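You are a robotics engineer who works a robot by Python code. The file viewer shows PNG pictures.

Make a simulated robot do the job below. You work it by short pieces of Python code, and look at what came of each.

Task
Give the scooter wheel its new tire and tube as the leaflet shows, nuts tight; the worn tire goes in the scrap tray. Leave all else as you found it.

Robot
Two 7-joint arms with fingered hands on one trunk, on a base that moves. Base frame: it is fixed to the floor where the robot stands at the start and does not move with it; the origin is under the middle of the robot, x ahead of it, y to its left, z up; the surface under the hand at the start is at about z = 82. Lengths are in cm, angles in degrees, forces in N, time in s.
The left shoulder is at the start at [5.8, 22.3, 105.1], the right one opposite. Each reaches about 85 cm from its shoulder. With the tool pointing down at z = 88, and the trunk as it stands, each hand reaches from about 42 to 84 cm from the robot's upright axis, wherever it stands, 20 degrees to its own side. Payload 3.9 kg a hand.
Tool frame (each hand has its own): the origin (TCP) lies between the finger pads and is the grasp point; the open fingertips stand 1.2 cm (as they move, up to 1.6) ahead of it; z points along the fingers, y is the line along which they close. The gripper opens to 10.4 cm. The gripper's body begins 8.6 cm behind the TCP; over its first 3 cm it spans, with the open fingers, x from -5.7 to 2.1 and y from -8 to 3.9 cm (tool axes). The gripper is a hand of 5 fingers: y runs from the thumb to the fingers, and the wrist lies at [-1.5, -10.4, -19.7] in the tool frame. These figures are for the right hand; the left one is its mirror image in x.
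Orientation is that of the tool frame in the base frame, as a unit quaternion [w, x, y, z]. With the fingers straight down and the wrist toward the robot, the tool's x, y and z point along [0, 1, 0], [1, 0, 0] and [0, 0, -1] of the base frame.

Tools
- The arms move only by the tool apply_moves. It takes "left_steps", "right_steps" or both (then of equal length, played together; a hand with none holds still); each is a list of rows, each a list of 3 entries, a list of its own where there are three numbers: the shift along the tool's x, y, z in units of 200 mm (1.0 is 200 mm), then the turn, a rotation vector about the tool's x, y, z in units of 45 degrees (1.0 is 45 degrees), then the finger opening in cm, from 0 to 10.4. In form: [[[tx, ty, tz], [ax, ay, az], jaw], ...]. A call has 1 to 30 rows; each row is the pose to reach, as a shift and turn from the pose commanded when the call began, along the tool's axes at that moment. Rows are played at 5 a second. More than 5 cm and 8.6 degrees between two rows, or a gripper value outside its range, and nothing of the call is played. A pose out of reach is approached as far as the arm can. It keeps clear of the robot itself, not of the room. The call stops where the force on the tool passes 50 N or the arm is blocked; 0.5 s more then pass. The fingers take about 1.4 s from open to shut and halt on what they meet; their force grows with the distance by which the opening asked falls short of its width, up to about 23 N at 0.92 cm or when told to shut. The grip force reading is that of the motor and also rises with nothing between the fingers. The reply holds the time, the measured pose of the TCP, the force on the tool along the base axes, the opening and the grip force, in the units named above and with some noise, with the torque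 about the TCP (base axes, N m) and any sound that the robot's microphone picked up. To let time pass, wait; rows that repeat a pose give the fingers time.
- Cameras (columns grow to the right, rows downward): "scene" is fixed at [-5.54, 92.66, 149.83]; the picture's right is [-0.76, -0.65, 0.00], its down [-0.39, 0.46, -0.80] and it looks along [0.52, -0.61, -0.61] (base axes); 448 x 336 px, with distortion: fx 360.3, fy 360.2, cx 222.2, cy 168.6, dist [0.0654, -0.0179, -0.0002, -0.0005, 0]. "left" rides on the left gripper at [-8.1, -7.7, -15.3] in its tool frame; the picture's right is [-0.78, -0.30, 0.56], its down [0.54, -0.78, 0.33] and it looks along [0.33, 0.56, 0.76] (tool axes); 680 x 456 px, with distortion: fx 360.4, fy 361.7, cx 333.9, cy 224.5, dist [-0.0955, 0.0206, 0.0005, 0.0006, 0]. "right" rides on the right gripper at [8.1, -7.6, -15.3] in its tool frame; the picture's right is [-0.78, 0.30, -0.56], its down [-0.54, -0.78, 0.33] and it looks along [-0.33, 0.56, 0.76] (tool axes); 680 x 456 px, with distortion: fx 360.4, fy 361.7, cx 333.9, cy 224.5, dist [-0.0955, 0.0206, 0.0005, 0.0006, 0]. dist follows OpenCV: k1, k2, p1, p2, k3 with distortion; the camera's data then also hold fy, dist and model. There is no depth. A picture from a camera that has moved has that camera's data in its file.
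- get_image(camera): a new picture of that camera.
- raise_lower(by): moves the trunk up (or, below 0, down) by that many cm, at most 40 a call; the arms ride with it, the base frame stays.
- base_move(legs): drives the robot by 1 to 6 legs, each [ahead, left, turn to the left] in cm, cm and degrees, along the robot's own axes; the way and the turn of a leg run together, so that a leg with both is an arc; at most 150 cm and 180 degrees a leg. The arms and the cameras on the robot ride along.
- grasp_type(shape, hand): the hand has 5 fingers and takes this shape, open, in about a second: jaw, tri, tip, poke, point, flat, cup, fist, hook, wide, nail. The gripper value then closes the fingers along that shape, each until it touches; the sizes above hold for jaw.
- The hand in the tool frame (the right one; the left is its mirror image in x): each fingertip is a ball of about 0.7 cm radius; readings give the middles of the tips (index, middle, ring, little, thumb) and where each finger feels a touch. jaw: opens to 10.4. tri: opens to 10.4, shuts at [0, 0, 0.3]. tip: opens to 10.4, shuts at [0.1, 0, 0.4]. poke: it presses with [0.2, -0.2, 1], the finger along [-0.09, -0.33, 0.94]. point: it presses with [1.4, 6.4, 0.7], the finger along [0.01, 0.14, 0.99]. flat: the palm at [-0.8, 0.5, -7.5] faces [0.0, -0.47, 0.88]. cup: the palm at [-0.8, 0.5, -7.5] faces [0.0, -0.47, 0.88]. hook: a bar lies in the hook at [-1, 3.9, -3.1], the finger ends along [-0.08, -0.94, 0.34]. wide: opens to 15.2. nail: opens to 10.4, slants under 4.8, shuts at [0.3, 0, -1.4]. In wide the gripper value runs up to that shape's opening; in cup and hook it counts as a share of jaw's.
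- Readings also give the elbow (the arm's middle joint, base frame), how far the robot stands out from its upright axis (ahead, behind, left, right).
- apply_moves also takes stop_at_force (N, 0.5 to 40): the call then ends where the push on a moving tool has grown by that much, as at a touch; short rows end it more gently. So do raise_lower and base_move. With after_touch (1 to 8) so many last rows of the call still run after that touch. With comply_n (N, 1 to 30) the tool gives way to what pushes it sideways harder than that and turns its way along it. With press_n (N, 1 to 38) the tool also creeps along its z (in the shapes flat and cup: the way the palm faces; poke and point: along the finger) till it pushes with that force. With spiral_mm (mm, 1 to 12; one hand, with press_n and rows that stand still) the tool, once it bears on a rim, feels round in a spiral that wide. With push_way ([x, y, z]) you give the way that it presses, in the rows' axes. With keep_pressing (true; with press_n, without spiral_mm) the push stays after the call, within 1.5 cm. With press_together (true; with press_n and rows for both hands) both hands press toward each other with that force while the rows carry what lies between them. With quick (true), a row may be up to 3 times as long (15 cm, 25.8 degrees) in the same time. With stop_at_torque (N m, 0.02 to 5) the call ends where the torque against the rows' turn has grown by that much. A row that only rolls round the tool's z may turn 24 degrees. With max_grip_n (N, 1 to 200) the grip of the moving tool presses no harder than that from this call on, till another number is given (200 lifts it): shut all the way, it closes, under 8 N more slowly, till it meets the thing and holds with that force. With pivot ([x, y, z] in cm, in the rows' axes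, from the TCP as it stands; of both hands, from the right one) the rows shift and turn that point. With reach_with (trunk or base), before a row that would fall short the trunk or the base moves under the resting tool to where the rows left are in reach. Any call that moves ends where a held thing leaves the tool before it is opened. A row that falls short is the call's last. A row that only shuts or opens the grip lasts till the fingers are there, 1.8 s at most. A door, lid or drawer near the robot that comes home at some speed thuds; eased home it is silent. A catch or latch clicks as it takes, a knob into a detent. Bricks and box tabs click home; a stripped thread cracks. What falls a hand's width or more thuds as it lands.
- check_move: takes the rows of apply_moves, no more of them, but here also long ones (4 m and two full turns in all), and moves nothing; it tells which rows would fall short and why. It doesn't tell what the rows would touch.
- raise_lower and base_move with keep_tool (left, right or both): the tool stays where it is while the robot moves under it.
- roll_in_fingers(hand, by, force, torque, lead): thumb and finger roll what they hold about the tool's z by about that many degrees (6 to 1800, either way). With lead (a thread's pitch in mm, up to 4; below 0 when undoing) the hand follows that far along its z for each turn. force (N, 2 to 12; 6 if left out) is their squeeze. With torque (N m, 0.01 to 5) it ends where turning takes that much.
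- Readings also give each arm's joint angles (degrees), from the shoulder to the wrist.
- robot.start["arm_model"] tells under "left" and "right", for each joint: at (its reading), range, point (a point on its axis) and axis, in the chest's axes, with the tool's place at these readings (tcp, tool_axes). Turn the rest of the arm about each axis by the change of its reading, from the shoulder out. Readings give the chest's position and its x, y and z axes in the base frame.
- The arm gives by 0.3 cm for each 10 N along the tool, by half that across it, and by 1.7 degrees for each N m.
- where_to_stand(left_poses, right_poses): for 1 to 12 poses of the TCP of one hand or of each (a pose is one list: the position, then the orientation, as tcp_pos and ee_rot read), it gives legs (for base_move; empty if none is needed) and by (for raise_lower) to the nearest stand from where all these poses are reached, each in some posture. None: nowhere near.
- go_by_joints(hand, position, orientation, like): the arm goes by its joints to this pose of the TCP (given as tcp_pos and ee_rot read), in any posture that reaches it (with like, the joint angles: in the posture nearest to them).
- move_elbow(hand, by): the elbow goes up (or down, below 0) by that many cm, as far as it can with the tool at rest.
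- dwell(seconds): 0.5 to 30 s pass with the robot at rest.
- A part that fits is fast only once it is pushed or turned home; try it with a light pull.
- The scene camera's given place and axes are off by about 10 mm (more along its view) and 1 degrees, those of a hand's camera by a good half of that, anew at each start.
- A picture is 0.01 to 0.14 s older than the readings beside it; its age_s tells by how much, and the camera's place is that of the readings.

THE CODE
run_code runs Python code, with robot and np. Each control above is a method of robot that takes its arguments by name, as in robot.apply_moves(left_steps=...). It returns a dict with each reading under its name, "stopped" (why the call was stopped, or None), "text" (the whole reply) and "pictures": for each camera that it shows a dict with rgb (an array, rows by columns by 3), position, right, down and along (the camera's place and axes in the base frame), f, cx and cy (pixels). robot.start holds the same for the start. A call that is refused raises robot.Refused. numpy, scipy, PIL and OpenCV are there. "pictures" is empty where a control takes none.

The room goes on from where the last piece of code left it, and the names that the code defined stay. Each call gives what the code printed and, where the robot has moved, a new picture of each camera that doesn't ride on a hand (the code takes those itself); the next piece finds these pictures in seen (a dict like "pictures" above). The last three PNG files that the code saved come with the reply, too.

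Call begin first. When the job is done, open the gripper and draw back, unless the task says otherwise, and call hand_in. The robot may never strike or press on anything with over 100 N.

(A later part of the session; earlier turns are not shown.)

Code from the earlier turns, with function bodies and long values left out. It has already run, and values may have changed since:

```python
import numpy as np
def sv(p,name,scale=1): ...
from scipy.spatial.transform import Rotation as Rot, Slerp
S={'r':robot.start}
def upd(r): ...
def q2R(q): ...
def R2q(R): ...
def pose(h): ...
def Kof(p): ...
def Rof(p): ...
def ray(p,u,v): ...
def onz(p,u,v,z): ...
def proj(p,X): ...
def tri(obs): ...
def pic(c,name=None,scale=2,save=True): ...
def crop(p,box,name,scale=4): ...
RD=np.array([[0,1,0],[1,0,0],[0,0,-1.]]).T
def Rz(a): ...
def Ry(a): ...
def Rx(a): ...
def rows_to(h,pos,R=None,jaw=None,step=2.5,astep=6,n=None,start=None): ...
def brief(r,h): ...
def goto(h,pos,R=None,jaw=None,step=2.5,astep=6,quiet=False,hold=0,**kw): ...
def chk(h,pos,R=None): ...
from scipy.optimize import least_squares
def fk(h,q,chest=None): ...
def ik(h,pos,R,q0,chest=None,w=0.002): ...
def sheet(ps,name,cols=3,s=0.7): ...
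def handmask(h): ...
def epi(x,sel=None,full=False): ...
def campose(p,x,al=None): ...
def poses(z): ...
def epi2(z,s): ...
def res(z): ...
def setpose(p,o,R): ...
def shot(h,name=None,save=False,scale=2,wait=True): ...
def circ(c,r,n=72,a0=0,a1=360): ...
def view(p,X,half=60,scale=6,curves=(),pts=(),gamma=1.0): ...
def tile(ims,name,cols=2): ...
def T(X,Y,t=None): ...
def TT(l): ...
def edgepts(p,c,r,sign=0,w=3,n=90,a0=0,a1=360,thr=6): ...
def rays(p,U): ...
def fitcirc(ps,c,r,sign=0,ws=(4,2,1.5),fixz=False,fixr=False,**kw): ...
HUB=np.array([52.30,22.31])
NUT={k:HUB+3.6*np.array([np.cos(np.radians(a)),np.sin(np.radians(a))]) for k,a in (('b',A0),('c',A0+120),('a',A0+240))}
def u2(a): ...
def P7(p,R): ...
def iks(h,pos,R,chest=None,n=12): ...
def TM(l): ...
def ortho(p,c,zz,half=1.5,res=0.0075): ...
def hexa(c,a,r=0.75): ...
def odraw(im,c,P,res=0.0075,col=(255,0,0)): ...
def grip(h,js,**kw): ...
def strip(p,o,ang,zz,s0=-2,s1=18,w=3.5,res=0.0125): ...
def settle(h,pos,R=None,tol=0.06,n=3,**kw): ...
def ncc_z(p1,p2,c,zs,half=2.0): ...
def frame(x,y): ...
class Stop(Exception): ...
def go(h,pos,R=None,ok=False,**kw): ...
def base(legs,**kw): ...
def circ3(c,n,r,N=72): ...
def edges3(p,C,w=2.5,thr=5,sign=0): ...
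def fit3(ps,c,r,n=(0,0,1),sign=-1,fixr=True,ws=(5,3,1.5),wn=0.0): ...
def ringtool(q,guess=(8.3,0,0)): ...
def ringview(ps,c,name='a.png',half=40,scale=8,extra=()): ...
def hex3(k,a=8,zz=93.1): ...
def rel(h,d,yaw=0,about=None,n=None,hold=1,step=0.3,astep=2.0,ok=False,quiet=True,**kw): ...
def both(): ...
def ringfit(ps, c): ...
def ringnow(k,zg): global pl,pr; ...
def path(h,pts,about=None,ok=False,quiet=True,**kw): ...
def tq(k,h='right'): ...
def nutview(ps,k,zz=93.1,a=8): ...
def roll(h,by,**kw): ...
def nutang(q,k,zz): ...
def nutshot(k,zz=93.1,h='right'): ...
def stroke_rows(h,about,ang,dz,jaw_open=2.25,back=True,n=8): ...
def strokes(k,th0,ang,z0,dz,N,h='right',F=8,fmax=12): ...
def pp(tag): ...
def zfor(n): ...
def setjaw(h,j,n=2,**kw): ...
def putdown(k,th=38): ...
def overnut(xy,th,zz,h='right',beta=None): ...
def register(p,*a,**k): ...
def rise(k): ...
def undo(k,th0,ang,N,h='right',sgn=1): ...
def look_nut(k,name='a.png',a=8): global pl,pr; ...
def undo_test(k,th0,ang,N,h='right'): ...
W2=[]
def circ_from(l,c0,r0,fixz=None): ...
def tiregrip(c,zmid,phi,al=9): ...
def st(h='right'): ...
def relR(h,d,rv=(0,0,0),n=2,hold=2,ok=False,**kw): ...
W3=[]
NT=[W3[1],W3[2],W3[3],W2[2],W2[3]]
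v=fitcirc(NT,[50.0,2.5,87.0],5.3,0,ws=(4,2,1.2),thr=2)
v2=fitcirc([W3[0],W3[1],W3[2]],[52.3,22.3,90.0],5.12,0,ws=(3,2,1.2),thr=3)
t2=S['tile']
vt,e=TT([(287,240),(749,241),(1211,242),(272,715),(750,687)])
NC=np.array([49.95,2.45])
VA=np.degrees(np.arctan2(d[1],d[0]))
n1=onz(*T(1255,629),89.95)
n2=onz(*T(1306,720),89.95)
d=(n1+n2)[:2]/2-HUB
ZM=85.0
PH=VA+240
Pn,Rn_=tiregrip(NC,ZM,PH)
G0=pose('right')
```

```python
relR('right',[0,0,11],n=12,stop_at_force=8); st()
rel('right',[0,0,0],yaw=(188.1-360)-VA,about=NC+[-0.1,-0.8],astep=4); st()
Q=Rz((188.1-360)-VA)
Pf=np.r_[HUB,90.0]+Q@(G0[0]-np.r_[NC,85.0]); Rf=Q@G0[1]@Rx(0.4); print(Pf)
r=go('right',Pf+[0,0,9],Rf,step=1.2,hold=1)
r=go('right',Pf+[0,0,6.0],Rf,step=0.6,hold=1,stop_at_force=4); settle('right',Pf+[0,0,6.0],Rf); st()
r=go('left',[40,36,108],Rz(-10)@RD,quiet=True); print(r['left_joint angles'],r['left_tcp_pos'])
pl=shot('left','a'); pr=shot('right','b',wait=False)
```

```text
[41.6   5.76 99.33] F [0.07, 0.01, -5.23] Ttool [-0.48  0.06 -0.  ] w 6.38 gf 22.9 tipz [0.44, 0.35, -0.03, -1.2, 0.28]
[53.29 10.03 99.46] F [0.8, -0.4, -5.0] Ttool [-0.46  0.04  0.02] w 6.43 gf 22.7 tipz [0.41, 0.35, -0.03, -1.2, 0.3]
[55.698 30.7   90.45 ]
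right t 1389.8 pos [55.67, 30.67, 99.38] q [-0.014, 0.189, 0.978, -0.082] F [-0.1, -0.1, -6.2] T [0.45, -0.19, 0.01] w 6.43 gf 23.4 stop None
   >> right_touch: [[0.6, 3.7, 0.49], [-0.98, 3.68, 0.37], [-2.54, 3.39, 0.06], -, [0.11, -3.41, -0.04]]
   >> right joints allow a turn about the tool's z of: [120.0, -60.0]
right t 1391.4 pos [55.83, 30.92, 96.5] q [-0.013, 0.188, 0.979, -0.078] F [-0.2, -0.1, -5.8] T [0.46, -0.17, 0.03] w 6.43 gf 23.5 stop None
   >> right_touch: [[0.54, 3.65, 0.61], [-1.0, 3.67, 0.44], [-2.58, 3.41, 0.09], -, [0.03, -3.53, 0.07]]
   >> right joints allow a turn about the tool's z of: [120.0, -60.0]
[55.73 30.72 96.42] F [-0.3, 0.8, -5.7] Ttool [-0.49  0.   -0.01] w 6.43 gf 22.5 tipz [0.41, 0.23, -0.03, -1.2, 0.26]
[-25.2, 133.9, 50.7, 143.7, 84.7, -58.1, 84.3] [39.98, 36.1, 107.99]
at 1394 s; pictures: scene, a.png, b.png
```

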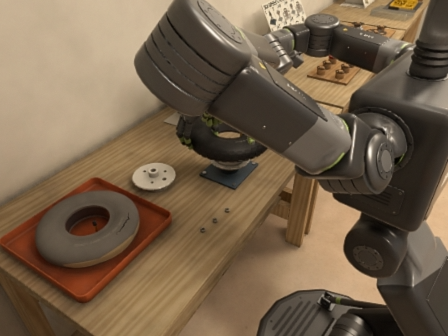

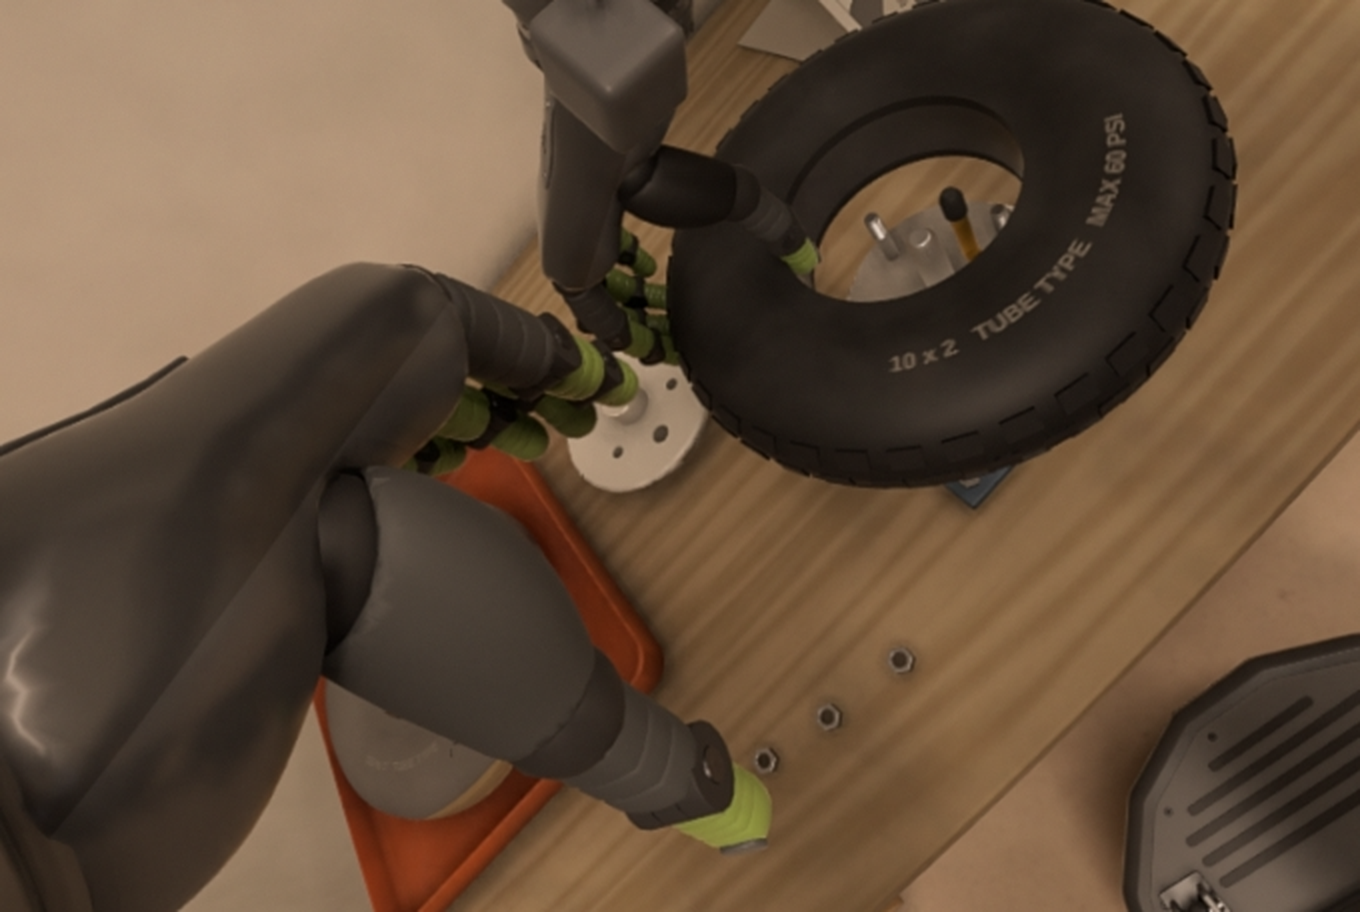

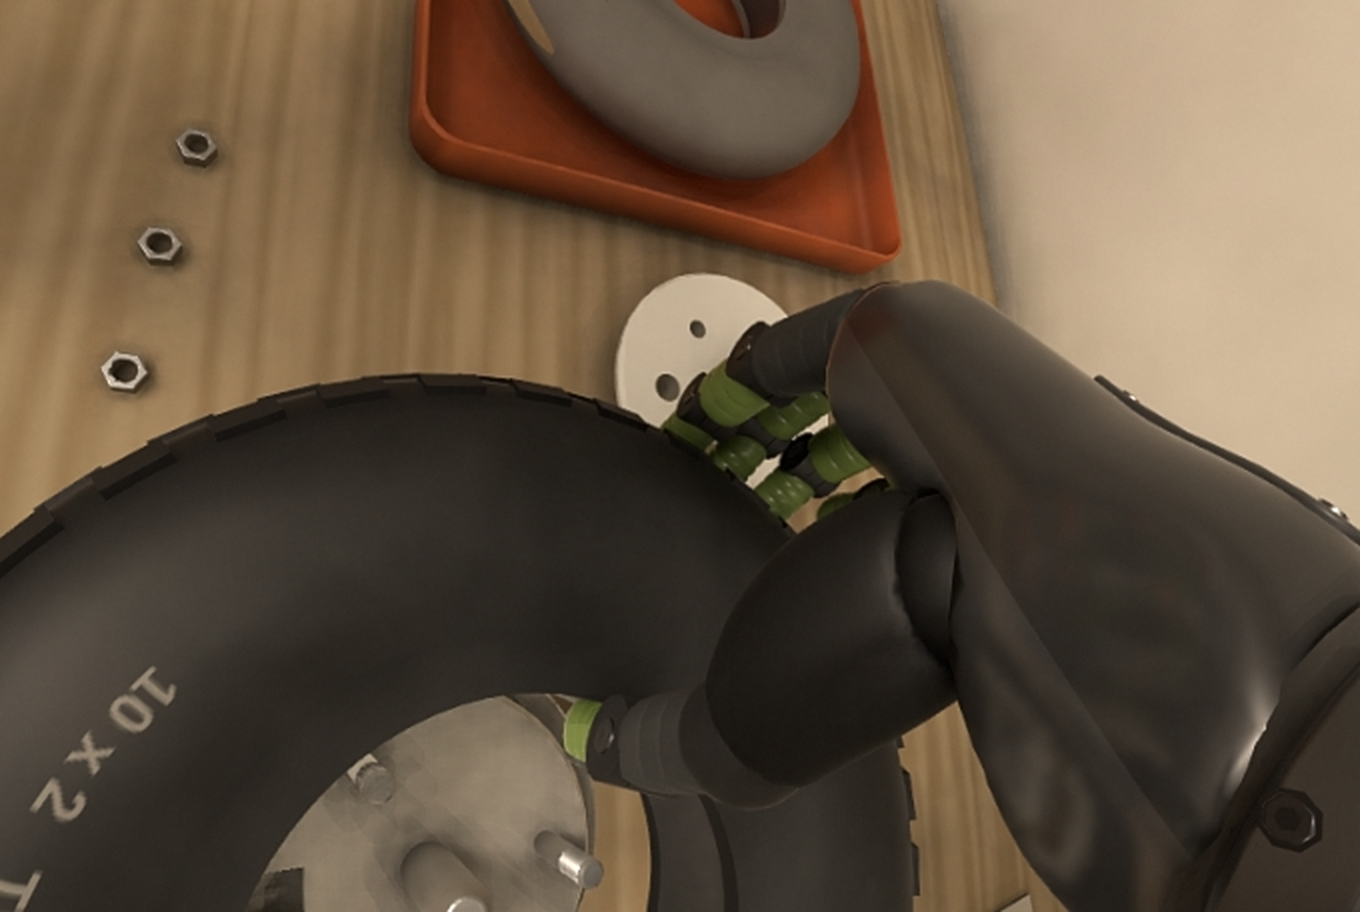

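```python
pl1=pl
r=go('left',[42,22,112],Rz(-5)@RD,quiet=True,ok=True); print(r['left_joint angles'],r['left_tcp_pos'])
pl2=shot('left'); pr=shot('right',wait=False)
def tirecurves(c,zm): return [circ(np.r_[c,zm+2.02],5.27),circ(np.r_[c,zm-2.1],5.27)]
zm=90+pose('right')[0][2]-Pf[2]
tile([view(q,np.r_[HUB,zm+1],half=100,scale=4,gamma=0.5,curves=tirecurves(HUB,zm),pts=[np.r_[HUB+3.88*u2(188.1),zm+4.03]]) for q in (pl1,pl2,pr)],'a.png',2)
```

```text
[-56.0, 146.8, 88.5, 133.6, 83.3, -85.8, 95.1] [41.26, 27.21, 110.54]
at 1396 s; pictures: scene, a.png
```

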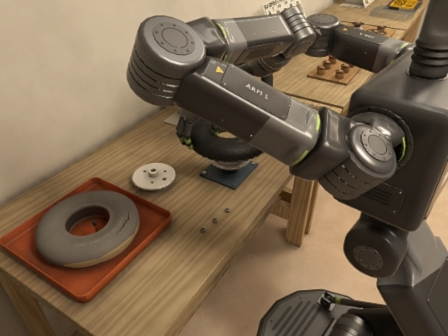

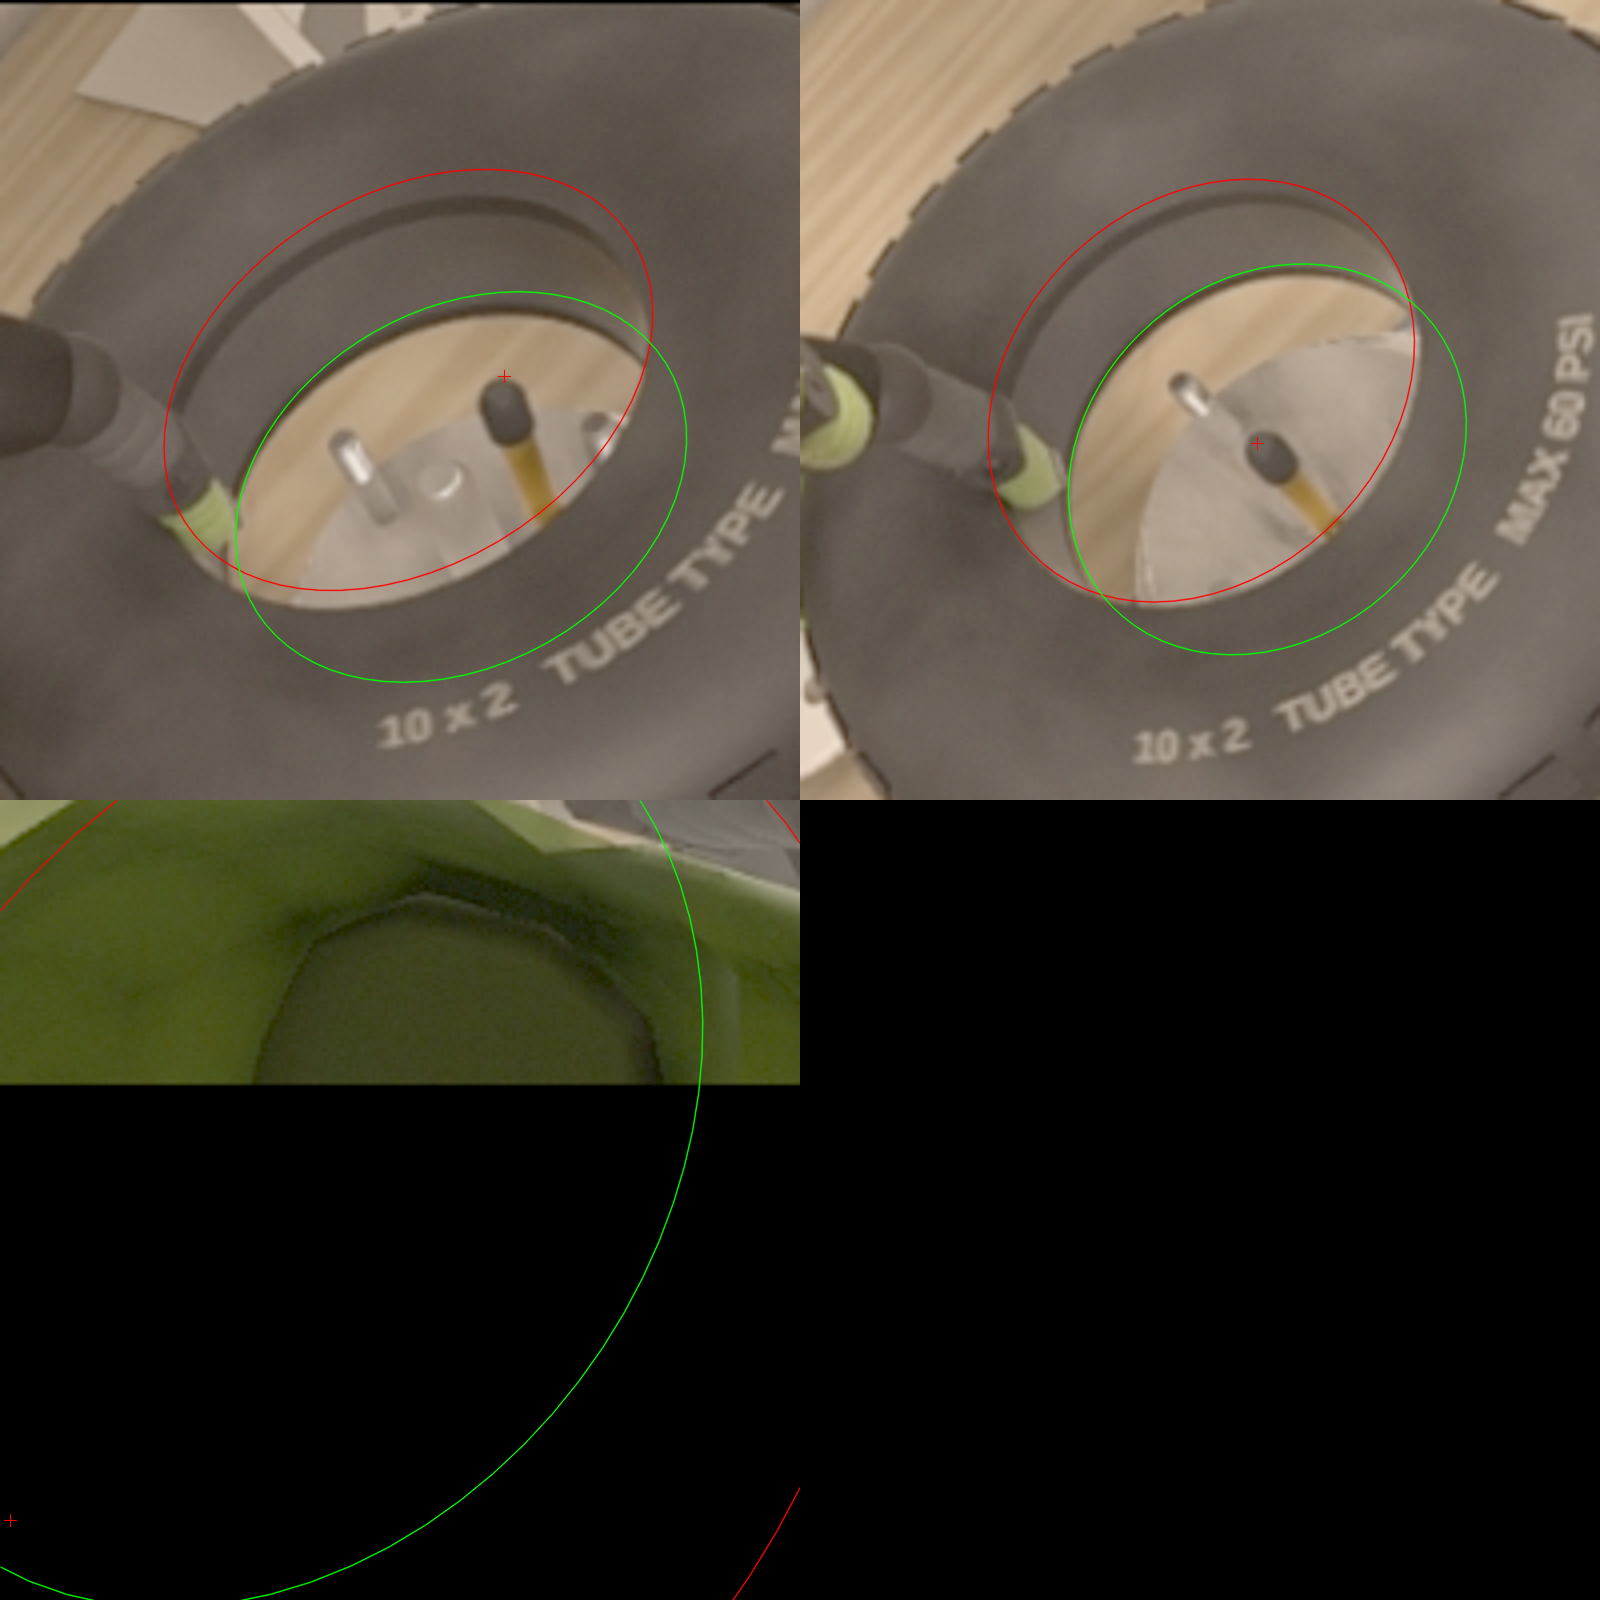

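```python
t3=S['tile']
r=go('left',[39,37,108],Rz(-10)@RD,quiet=True); st()
pr=shot('right'); pl3=shot('left',wait=False)
S['tile']=t3
top=[T(*a) for a in [(480,197),(330,240),(215,345),(600,243),(635,410),(560,515),(450,582),(320,609),(225,580),(1260,192),(1130,232),(1020,355),(1370,238),(1420,350),(1385,465),(1290,566),(1170,607),(1060,575)]]
bot=[T(*a) for a in [(500,315),(380,345),(270,440),(615,342),(1300,274),(1190,305),(1100,395),(1390,296)]]
val=[T(503,389),T(1262,443)]
def tirefit(top,bot,val,x0):
    def f(v):
        R=Rot.from_rotvec(np.radians([v[3],v[4],0])).as_matrix()@Rz(v[5]); n=R[:,2]; out=[]
        for L,h_ in ((top,2.02),(bot,-2.1)):
            c=v[:3]+n*h_
            for a in L:
                o,d=ray(*a); out.append(np.linalg.norm(o+d*((c-o)@n)/(d@n)-c)-5.27)
        V=v[:3]+R@np.array([3.88,0,4.03])
        for a in val:
            o,d=ray(*a); out+=list(2*np.cross(V-o,d))
        return np.array(out)
    s=least_squares(f,x0); return s.x,np.std(s.fun)
v,e=tirefit(top,bot,val,np.r_[HUB,zm,0,0,188]); print(v,e,v[:2]-HUB,zm)
def tcurves(v):
    R=Rot.from_rotvec(np.radians([v[3],v[4],0])).as_matrix(); return [circ3(v[:3]+R[:,2]*h_,R[:,2],5.27) for h_ in (2.02,-2.1)]
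tile([view(pr,(230,380),half=140,scale=4,gamma=0.5,curves=tcurves(v))],'a.png',1)
```

```text
[55.59 30.59 96.44] F [-0.6, 0.0, -5.6] Ttool [-0.48  0.01  0.03] w 6.46 gf 22.8 tipz [0.41, 0.23, -0.03, -1.2, 0.29]
[ 52.688  22.428  95.037  -0.09    0.052 191.183] 0.09385623786143903 [0.388 0.118] 95.98
at 1399 s; pictures: scene, a.png
```

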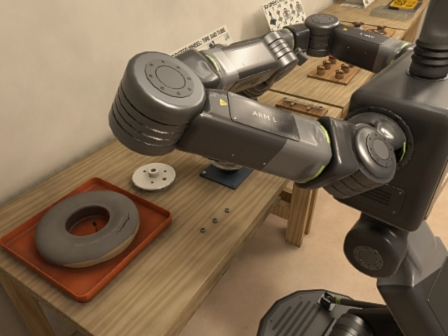

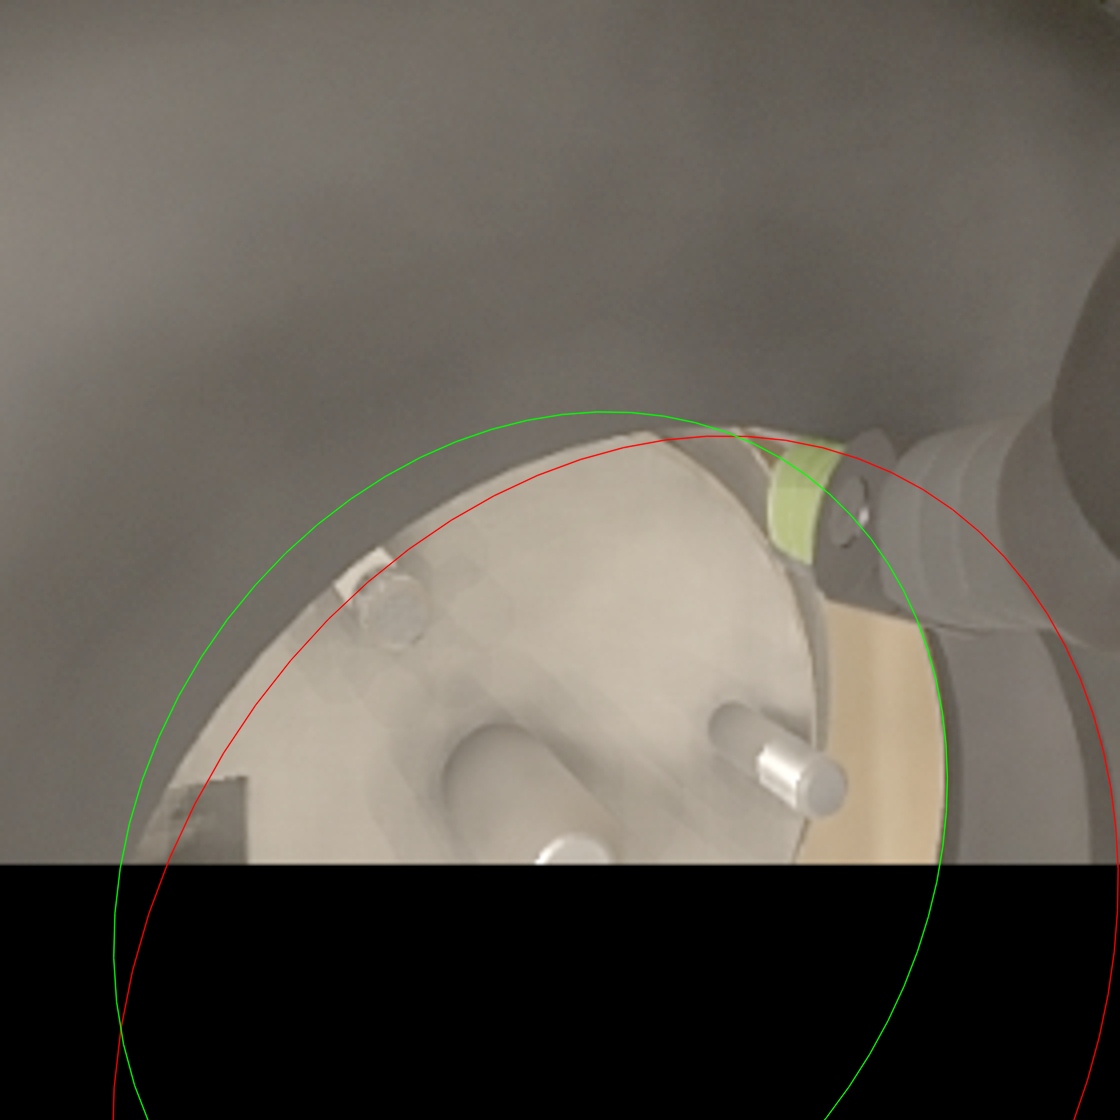

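```python
tile([view(pr,(230,350),half=125,scale=4,gamma=0.5),view(pl3,np.r_[HUB,zm+1],half=100,scale=5,gamma=0.5)],'a.png',2)
```

```text
at 1399 s; pictures: a.png
```

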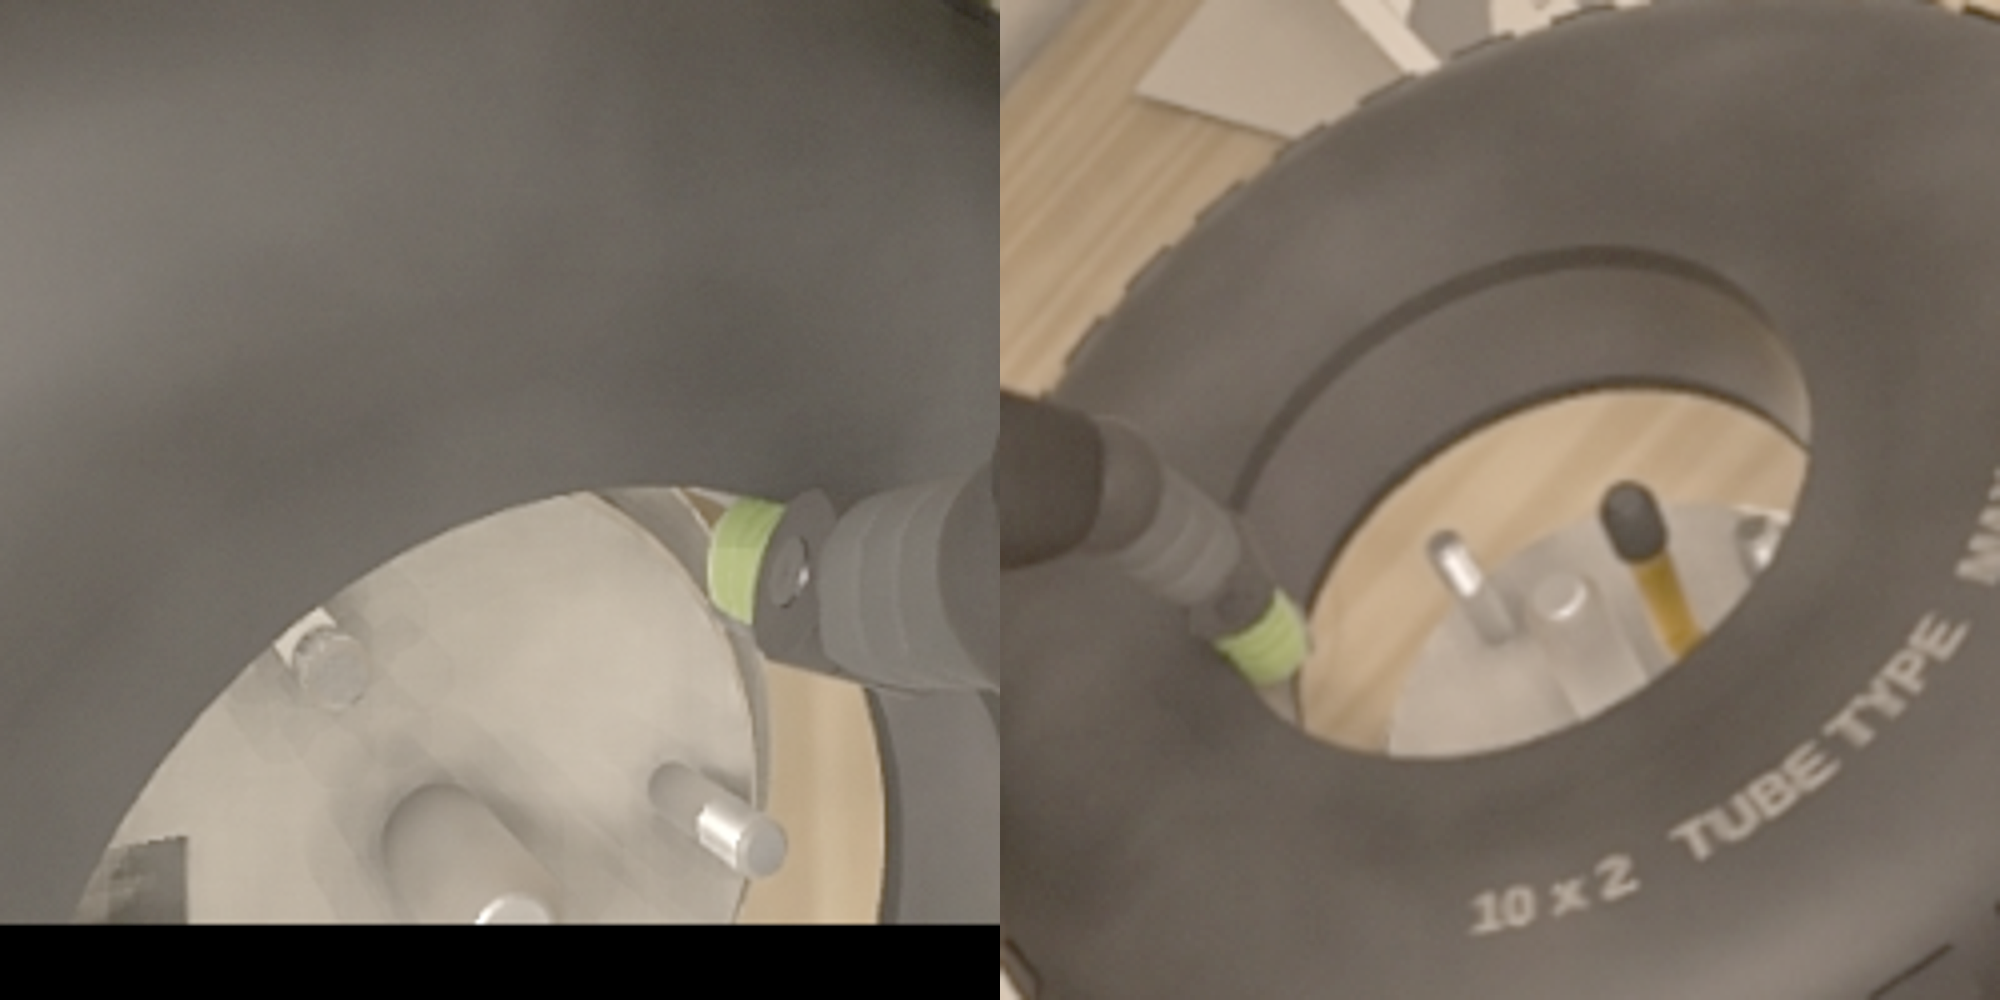

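```python
top=[T(*a) for a in [(80,915),(165,762),(272,643),(400,557),(580,492),(700,488),(1610,244),(1430,283),(1270,430),(1740,290),(1806,470),(1745,600),(1580,722),(1420,759),(1300,728)]]
bot=[T(*a) for a in [(868,700),(886,810),(880,915),(1630,389),(1480,420),(1350,548),(1770,422)]]
val=[T(1627,490)]
print('spindle',onz(*T(1562,594),94.06),'stud b',onz(*T(1443,541),93.25),onz(*T(765,845),93.25),NUT['b'],'stud c',onz(*T(333,670),93.25),NUT['c'])
v,e=tirefit(top,bot,val,np.r_[HUB,zm,0,0,188]); print(v,e,v[:2]-HUB,zm)
tile([view(pr,(230,350),half=125,scale=4,gamma=0.5,curves=tcurves(v)),view(pl3,np.r_[HUB,zm+1],half=100,scale=5,gamma=0.5,curves=tcurves(v))],'a.png',2)
```

```text
spindle [52.174 22.213 94.06 ] stud b [55.859 22.724 93.25 ] [55.864 22.962 93.25 ] [55.864 22.817] stud c [49.97  25.279 93.25 ] [50.079 25.143]
[ 52.37   22.474  95.508  -0.415  -0.367 193.16 ] 0.08309637796453176 [0.07  0.164] 95.98
at 1399 s; pictures: a.png
```

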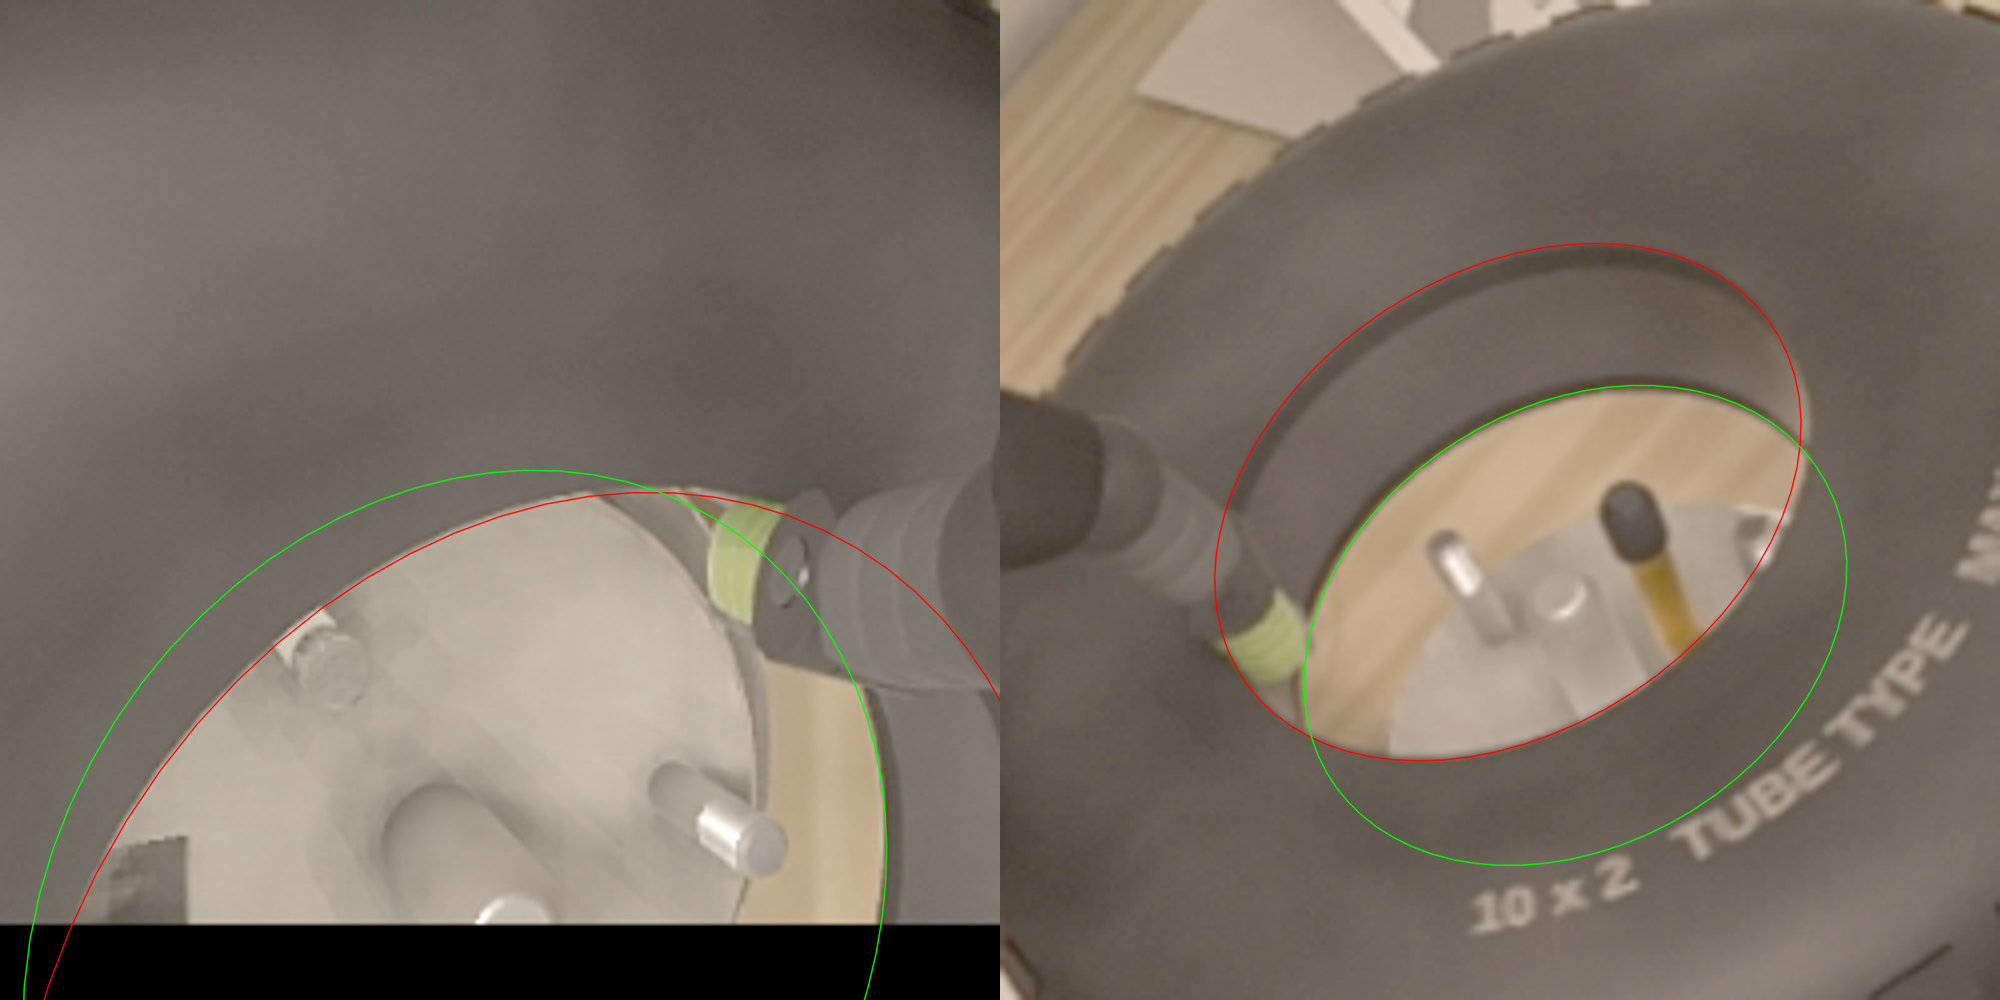

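```python
pl3['position']=pl3['position']+[0.065,0.095,0]; pr['position']=pr['position']+[0.055,-0.14,0]
def tirefit(top,bot,val,x0):
    def f(v):
        R=Rot.from_rotvec(np.radians([v[3],v[4],0])).as_matrix()@Rz(v[5]); n=R[:,2]; out=[]
        for L,h_ in ((top,v[7]),(bot,-v[7])):
            c=v[:3]+n*h_
            for a in L:
                o,d=ray(*a); out.append(np.linalg.norm(o+d*((c-o)@n)/(d@n)-c)-v[6])
        V=v[:3]+R@np.array([3.88,0,4.03])
        for a in val:
            o,d=ray(*a); out+=list(np.cross(V-o,d))
        return np.r_[out,(v[6]-5.3)*1,(v[7]-2.05)*1]
    s=least_squares(f,np.r_[x0,5.3,2.05]); return s.x,np.std(s.fun)
v,e=tirefit(top,bot,val,np.r_[HUB,zm,0,0,188]); print(v,e,v[:2]-HUB,zm)
```

```text
[ 52.511  22.45   95.333   0.158  -0.512 191.582   5.272   2.03 ] 0.06736898978865376 [0.211 0.14 ] 95.98
at 1399 s; pictures: none, as the robot has not moved
```

```python
rel('right',[-0.05,-0.05,-2.6],yaw=-1.5,about=HUB,step=0.4,stop_at_force=3,hold=2); st()
r=go('left',[44,38,108],Rz(-25)@RD,quiet=True); st()
pr=shot('right'); pl3=shot('left',wait=False)
zm=90+pose('right')[0][2]-Pf[2]
tile([view(pr,(230,350),half=125,scale=4,gamma=0.5),view(pl3,np.r_[HUB,zm+1],half=100,scale=5,gamma=0.5)],'a.png',2)
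```

```text
[55.87 30.51 93.69] F [-0.1, -0.09, -5.89] Ttool [-0.47 -0.02 -0.01] w 6.46 gf 23.3 tipz [0.41, 0.23, -0.03, -1.2, 0.29]
[55.79 30.49 93.78] F [0.2, -0.9, -6.7] Ttool [-0.49 -0.02 -0.01] w 6.46 gf 23.7 tipz [0.41, 0.23, -0.03, -1.2, 0.29]
at 1403 s; pictures: scene, a.png
```

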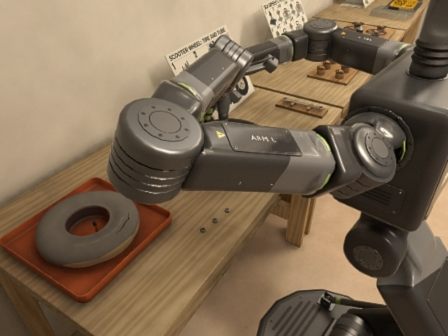

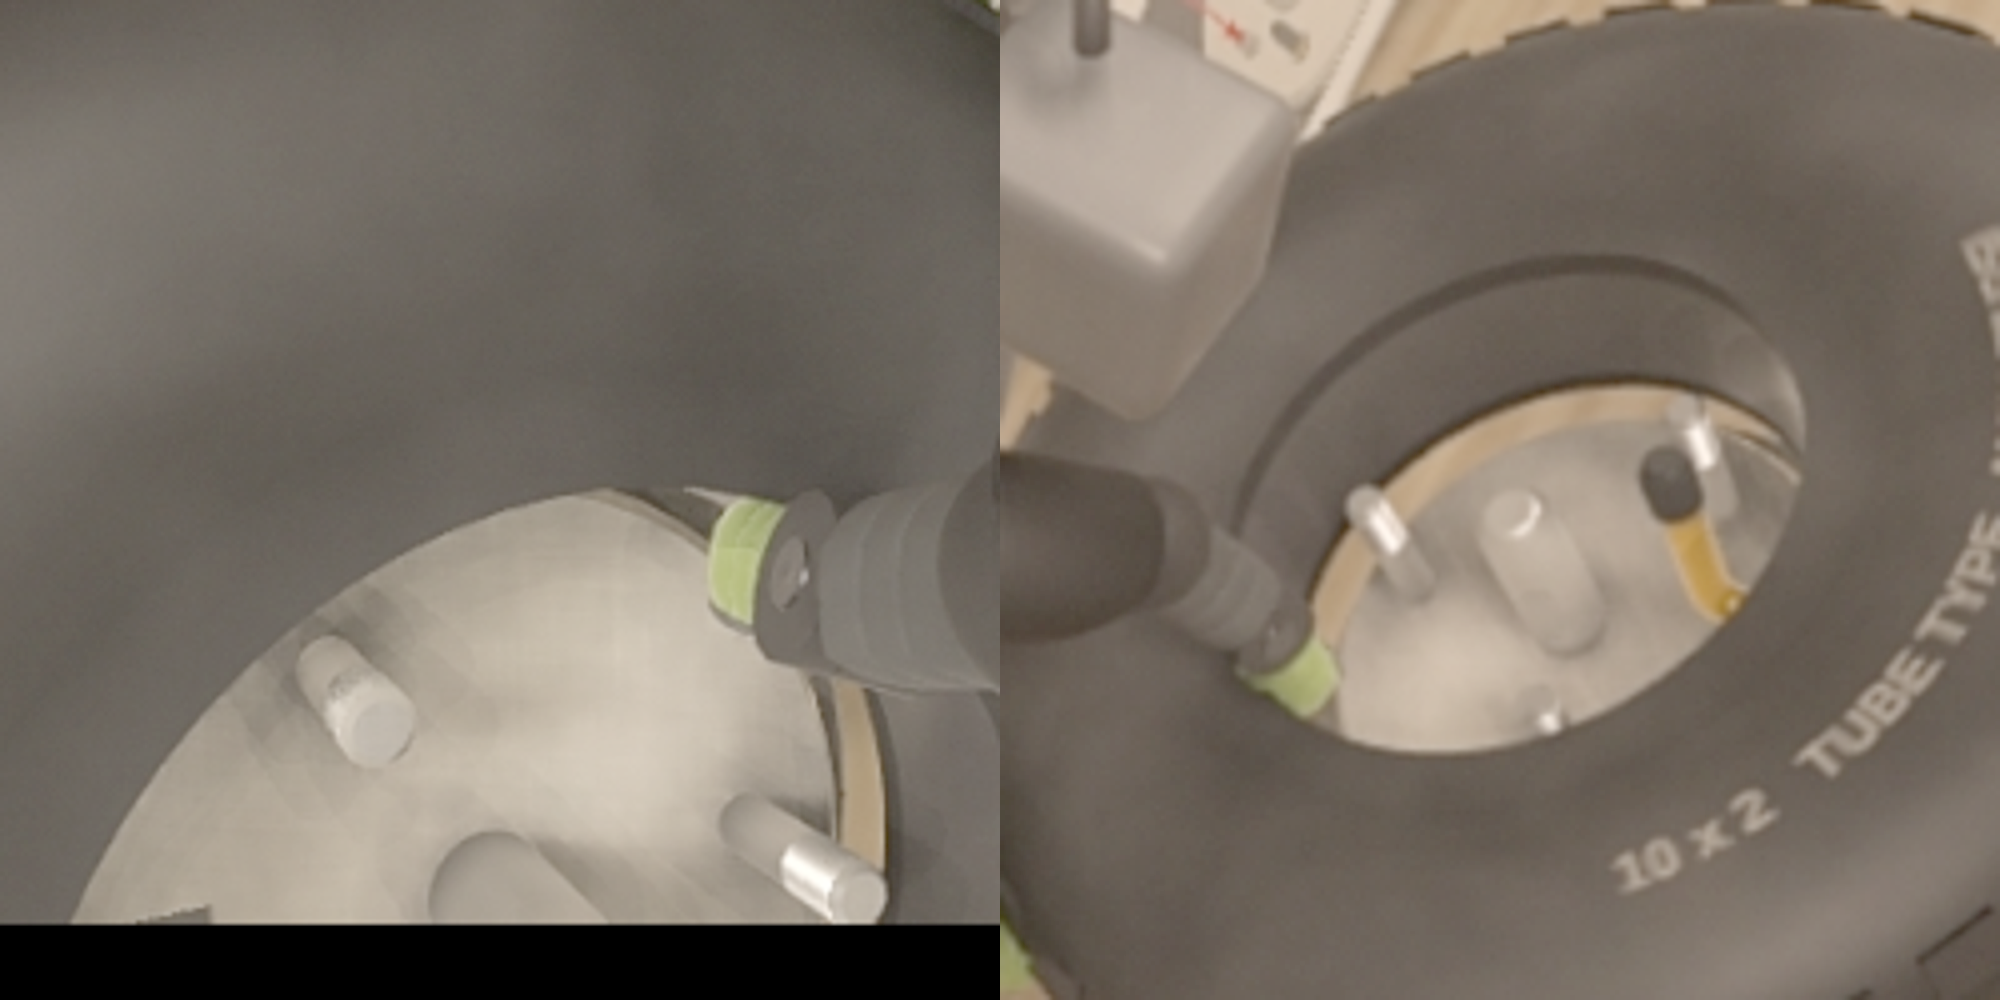

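```python
def sink(h,dz,N,F0,lim=3.0,k=0.03):
    for i in range(N):
        F=np.array(S['r'][h+'_mean force']); lat=np.where(np.abs(F[:2])>0.8,F[:2],0)
        relR(h,np.r_[np.clip(lat*k,-.12,.12),dz],n=1,hold=3); st(h)
        if S['r'][h+'_mean force'][2]>F0+lim: return False
    return True
print(sink('right',-0.25,8,-5.6))
pr=shot('right'); pl3=shot('left',wait=False)
zm=90+pose('right')[0][2]-Pf[2]
tile([view(pr,(230,350),half=125,scale=4,gamma=0.5),view(pl3,np.r_[HUB,zm+1],half=100,scale=5,gamma=0.5)],'a.png',2)
```

```text
[55.75 30.53 93.62] F [-0.09, -0.23, -5.74] Ttool [-0.52  0.01  0.01] w 6.46 gf 22.9 tipz [0.41, 0.23, -0.03, -1.2, 0.29]
[55.83 30.54 93.18] F [0.09, 0.07, -5.1] Ttool [-0.48  0.   -0.02] w 6.46 gf 22.6 tipz [0.41, 0.23, -0.03, -1.2, 0.29]
[55.98 30.5  93.04] F [-0.19, 0.0, -5.64] Ttool [-0.46  0.01  0.02] w 6.46 gf 22.9 tipz [0.41, 0.23, -0.03, -1.2, 0.29]
[55.87 30.47 92.82] F [-0.13, -0.01, -5.46] Ttool [-0.5   0.    0.01] w 6.46 gf 23.0 tipz [0.41, 0.23, -0.03, -1.2, 0.29]
[55.83 30.39 92.51] F [-0.04, -0.24, -5.38] Ttool [-0.44 -0.01 -0.02] w 6.46 gf 23.5 tipz [0.41, 0.23, -0.03, -1.2, 0.29]
[55.79 30.4  92.38] F [-0.24, -0.6, -4.54] Ttool [-0.34 -0.   -0.01] w 6.47 gf 23.3 tipz [0.41, 0.23, -0.03, -1.2, 0.29]
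[55.79 30.37 92.16] F [-0.29, -1.44, -4.02] Ttool [-0.28 -0.02  0.01] w 6.47 gf 23.2 tipz [0.41, 0.23, -0.03, -1.2, 0.29]
[55.79 30.41 91.86] F [-0.37, -1.39, -4.15] Ttool [-0.4   0.02  0.02] w 6.5 gf 23.4 tipz [0.52, 0.23, -0.07, -1.2, 0.29]
True
at 1410 s; pictures: scene, a.png
```

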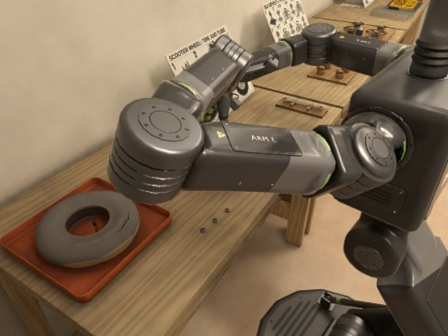

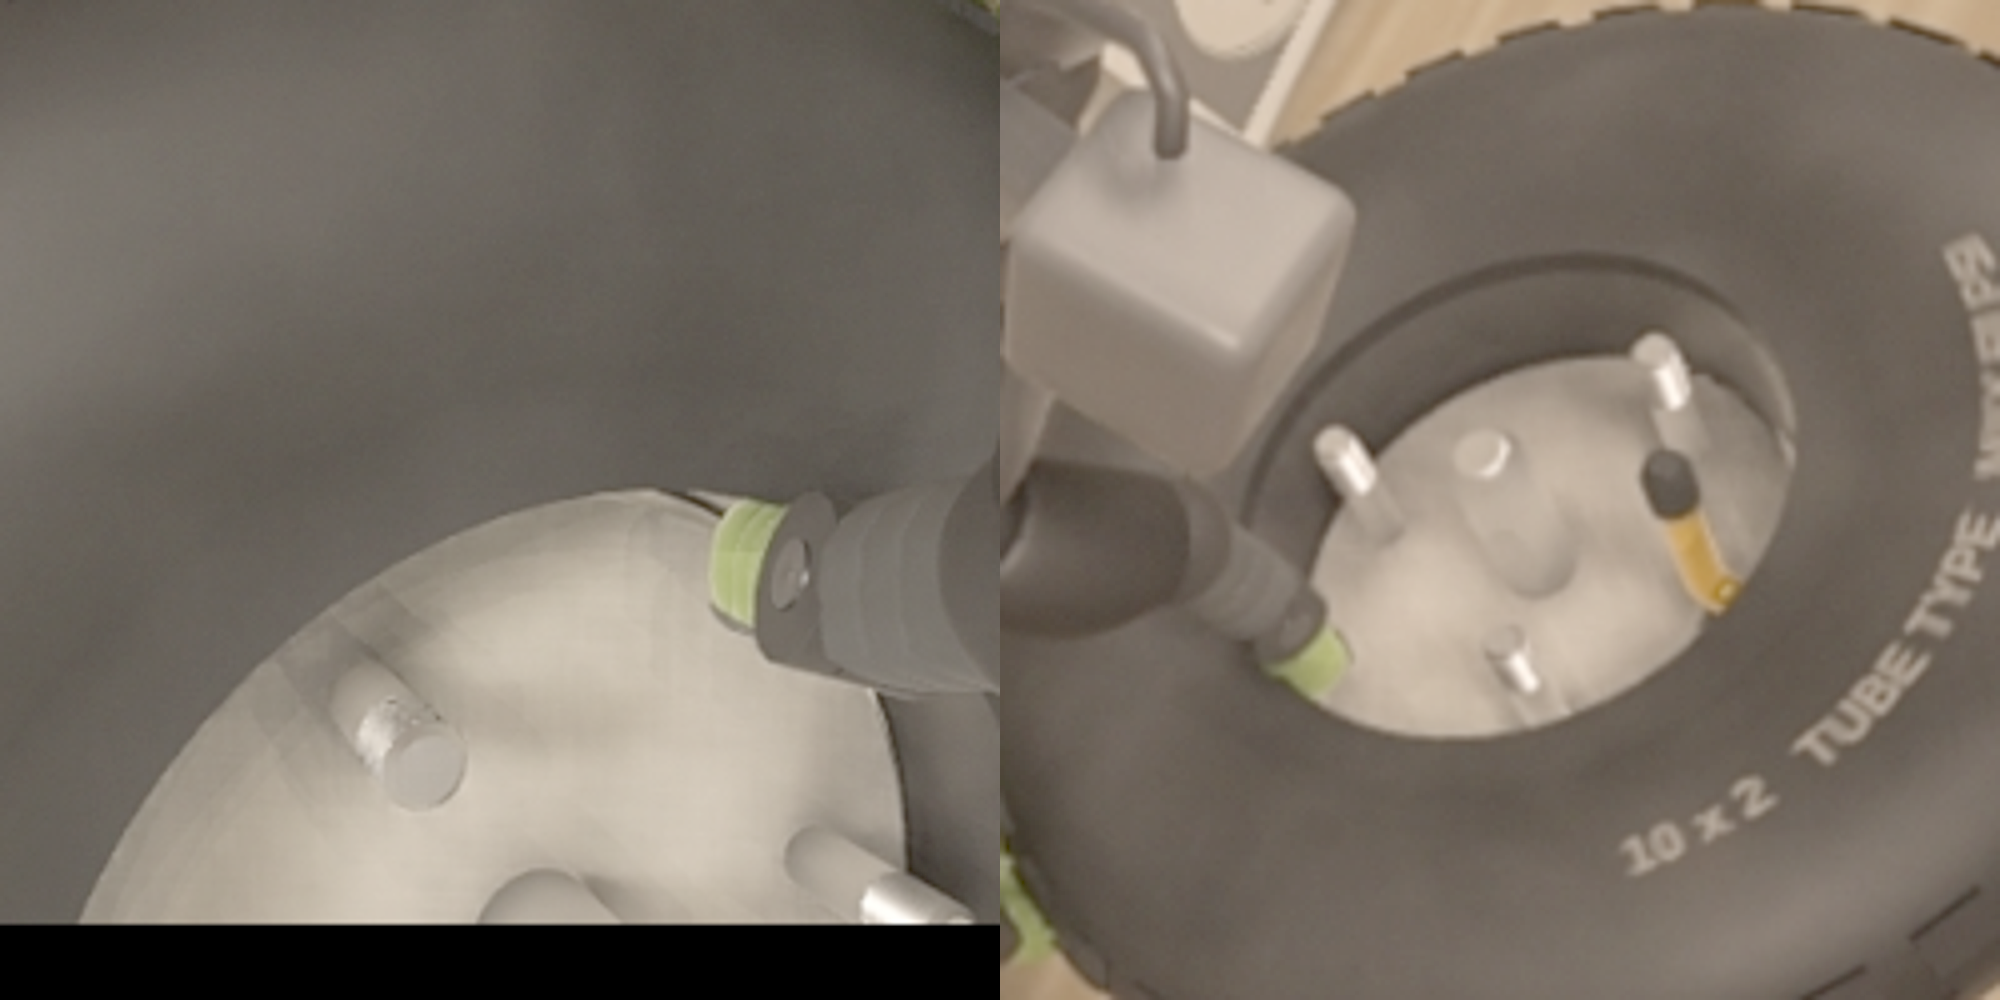

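```python
def valve_angle(vpx,refs):
    p=T(*vpx)[0]
    d=np.mean([np.array(X)-onz(*T(*a),X[2]) for a,X in refs],0); print('reg',d)
    o,dd=ray(*T(*vpx)); o=o+d
    for zz in np.arange(94.0,96.1,0.25):
        X=o+dd*(zz-o[2])/dd[2]; e=X[:2]-HUB; print(zz,round(np.linalg.norm(e),2),round(np.degrees(np.arctan2(e[1],e[0]))%360,1))
valve_angle((1665,462),[((1483,452),np.r_[HUB,94.06]),((1335,440),np.r_[NUT['b'],93.25]),((1655,349),np.r_[NUT['a'],93.25])])
print(zm+4.03)
```

```text
reg [0.091 0.098 0.   ]
94.0 3.39 196.9
94.25 3.49 194.4
94.5 3.6 192.1
94.75 3.71 189.9
95.0 3.83 187.8
95.25 3.95 185.9
95.5 4.08 184.1
95.75 4.21 182.4
96.0 4.34 180.8
95.45
at 1410 s; pictures: none, as the robot has not moved
```

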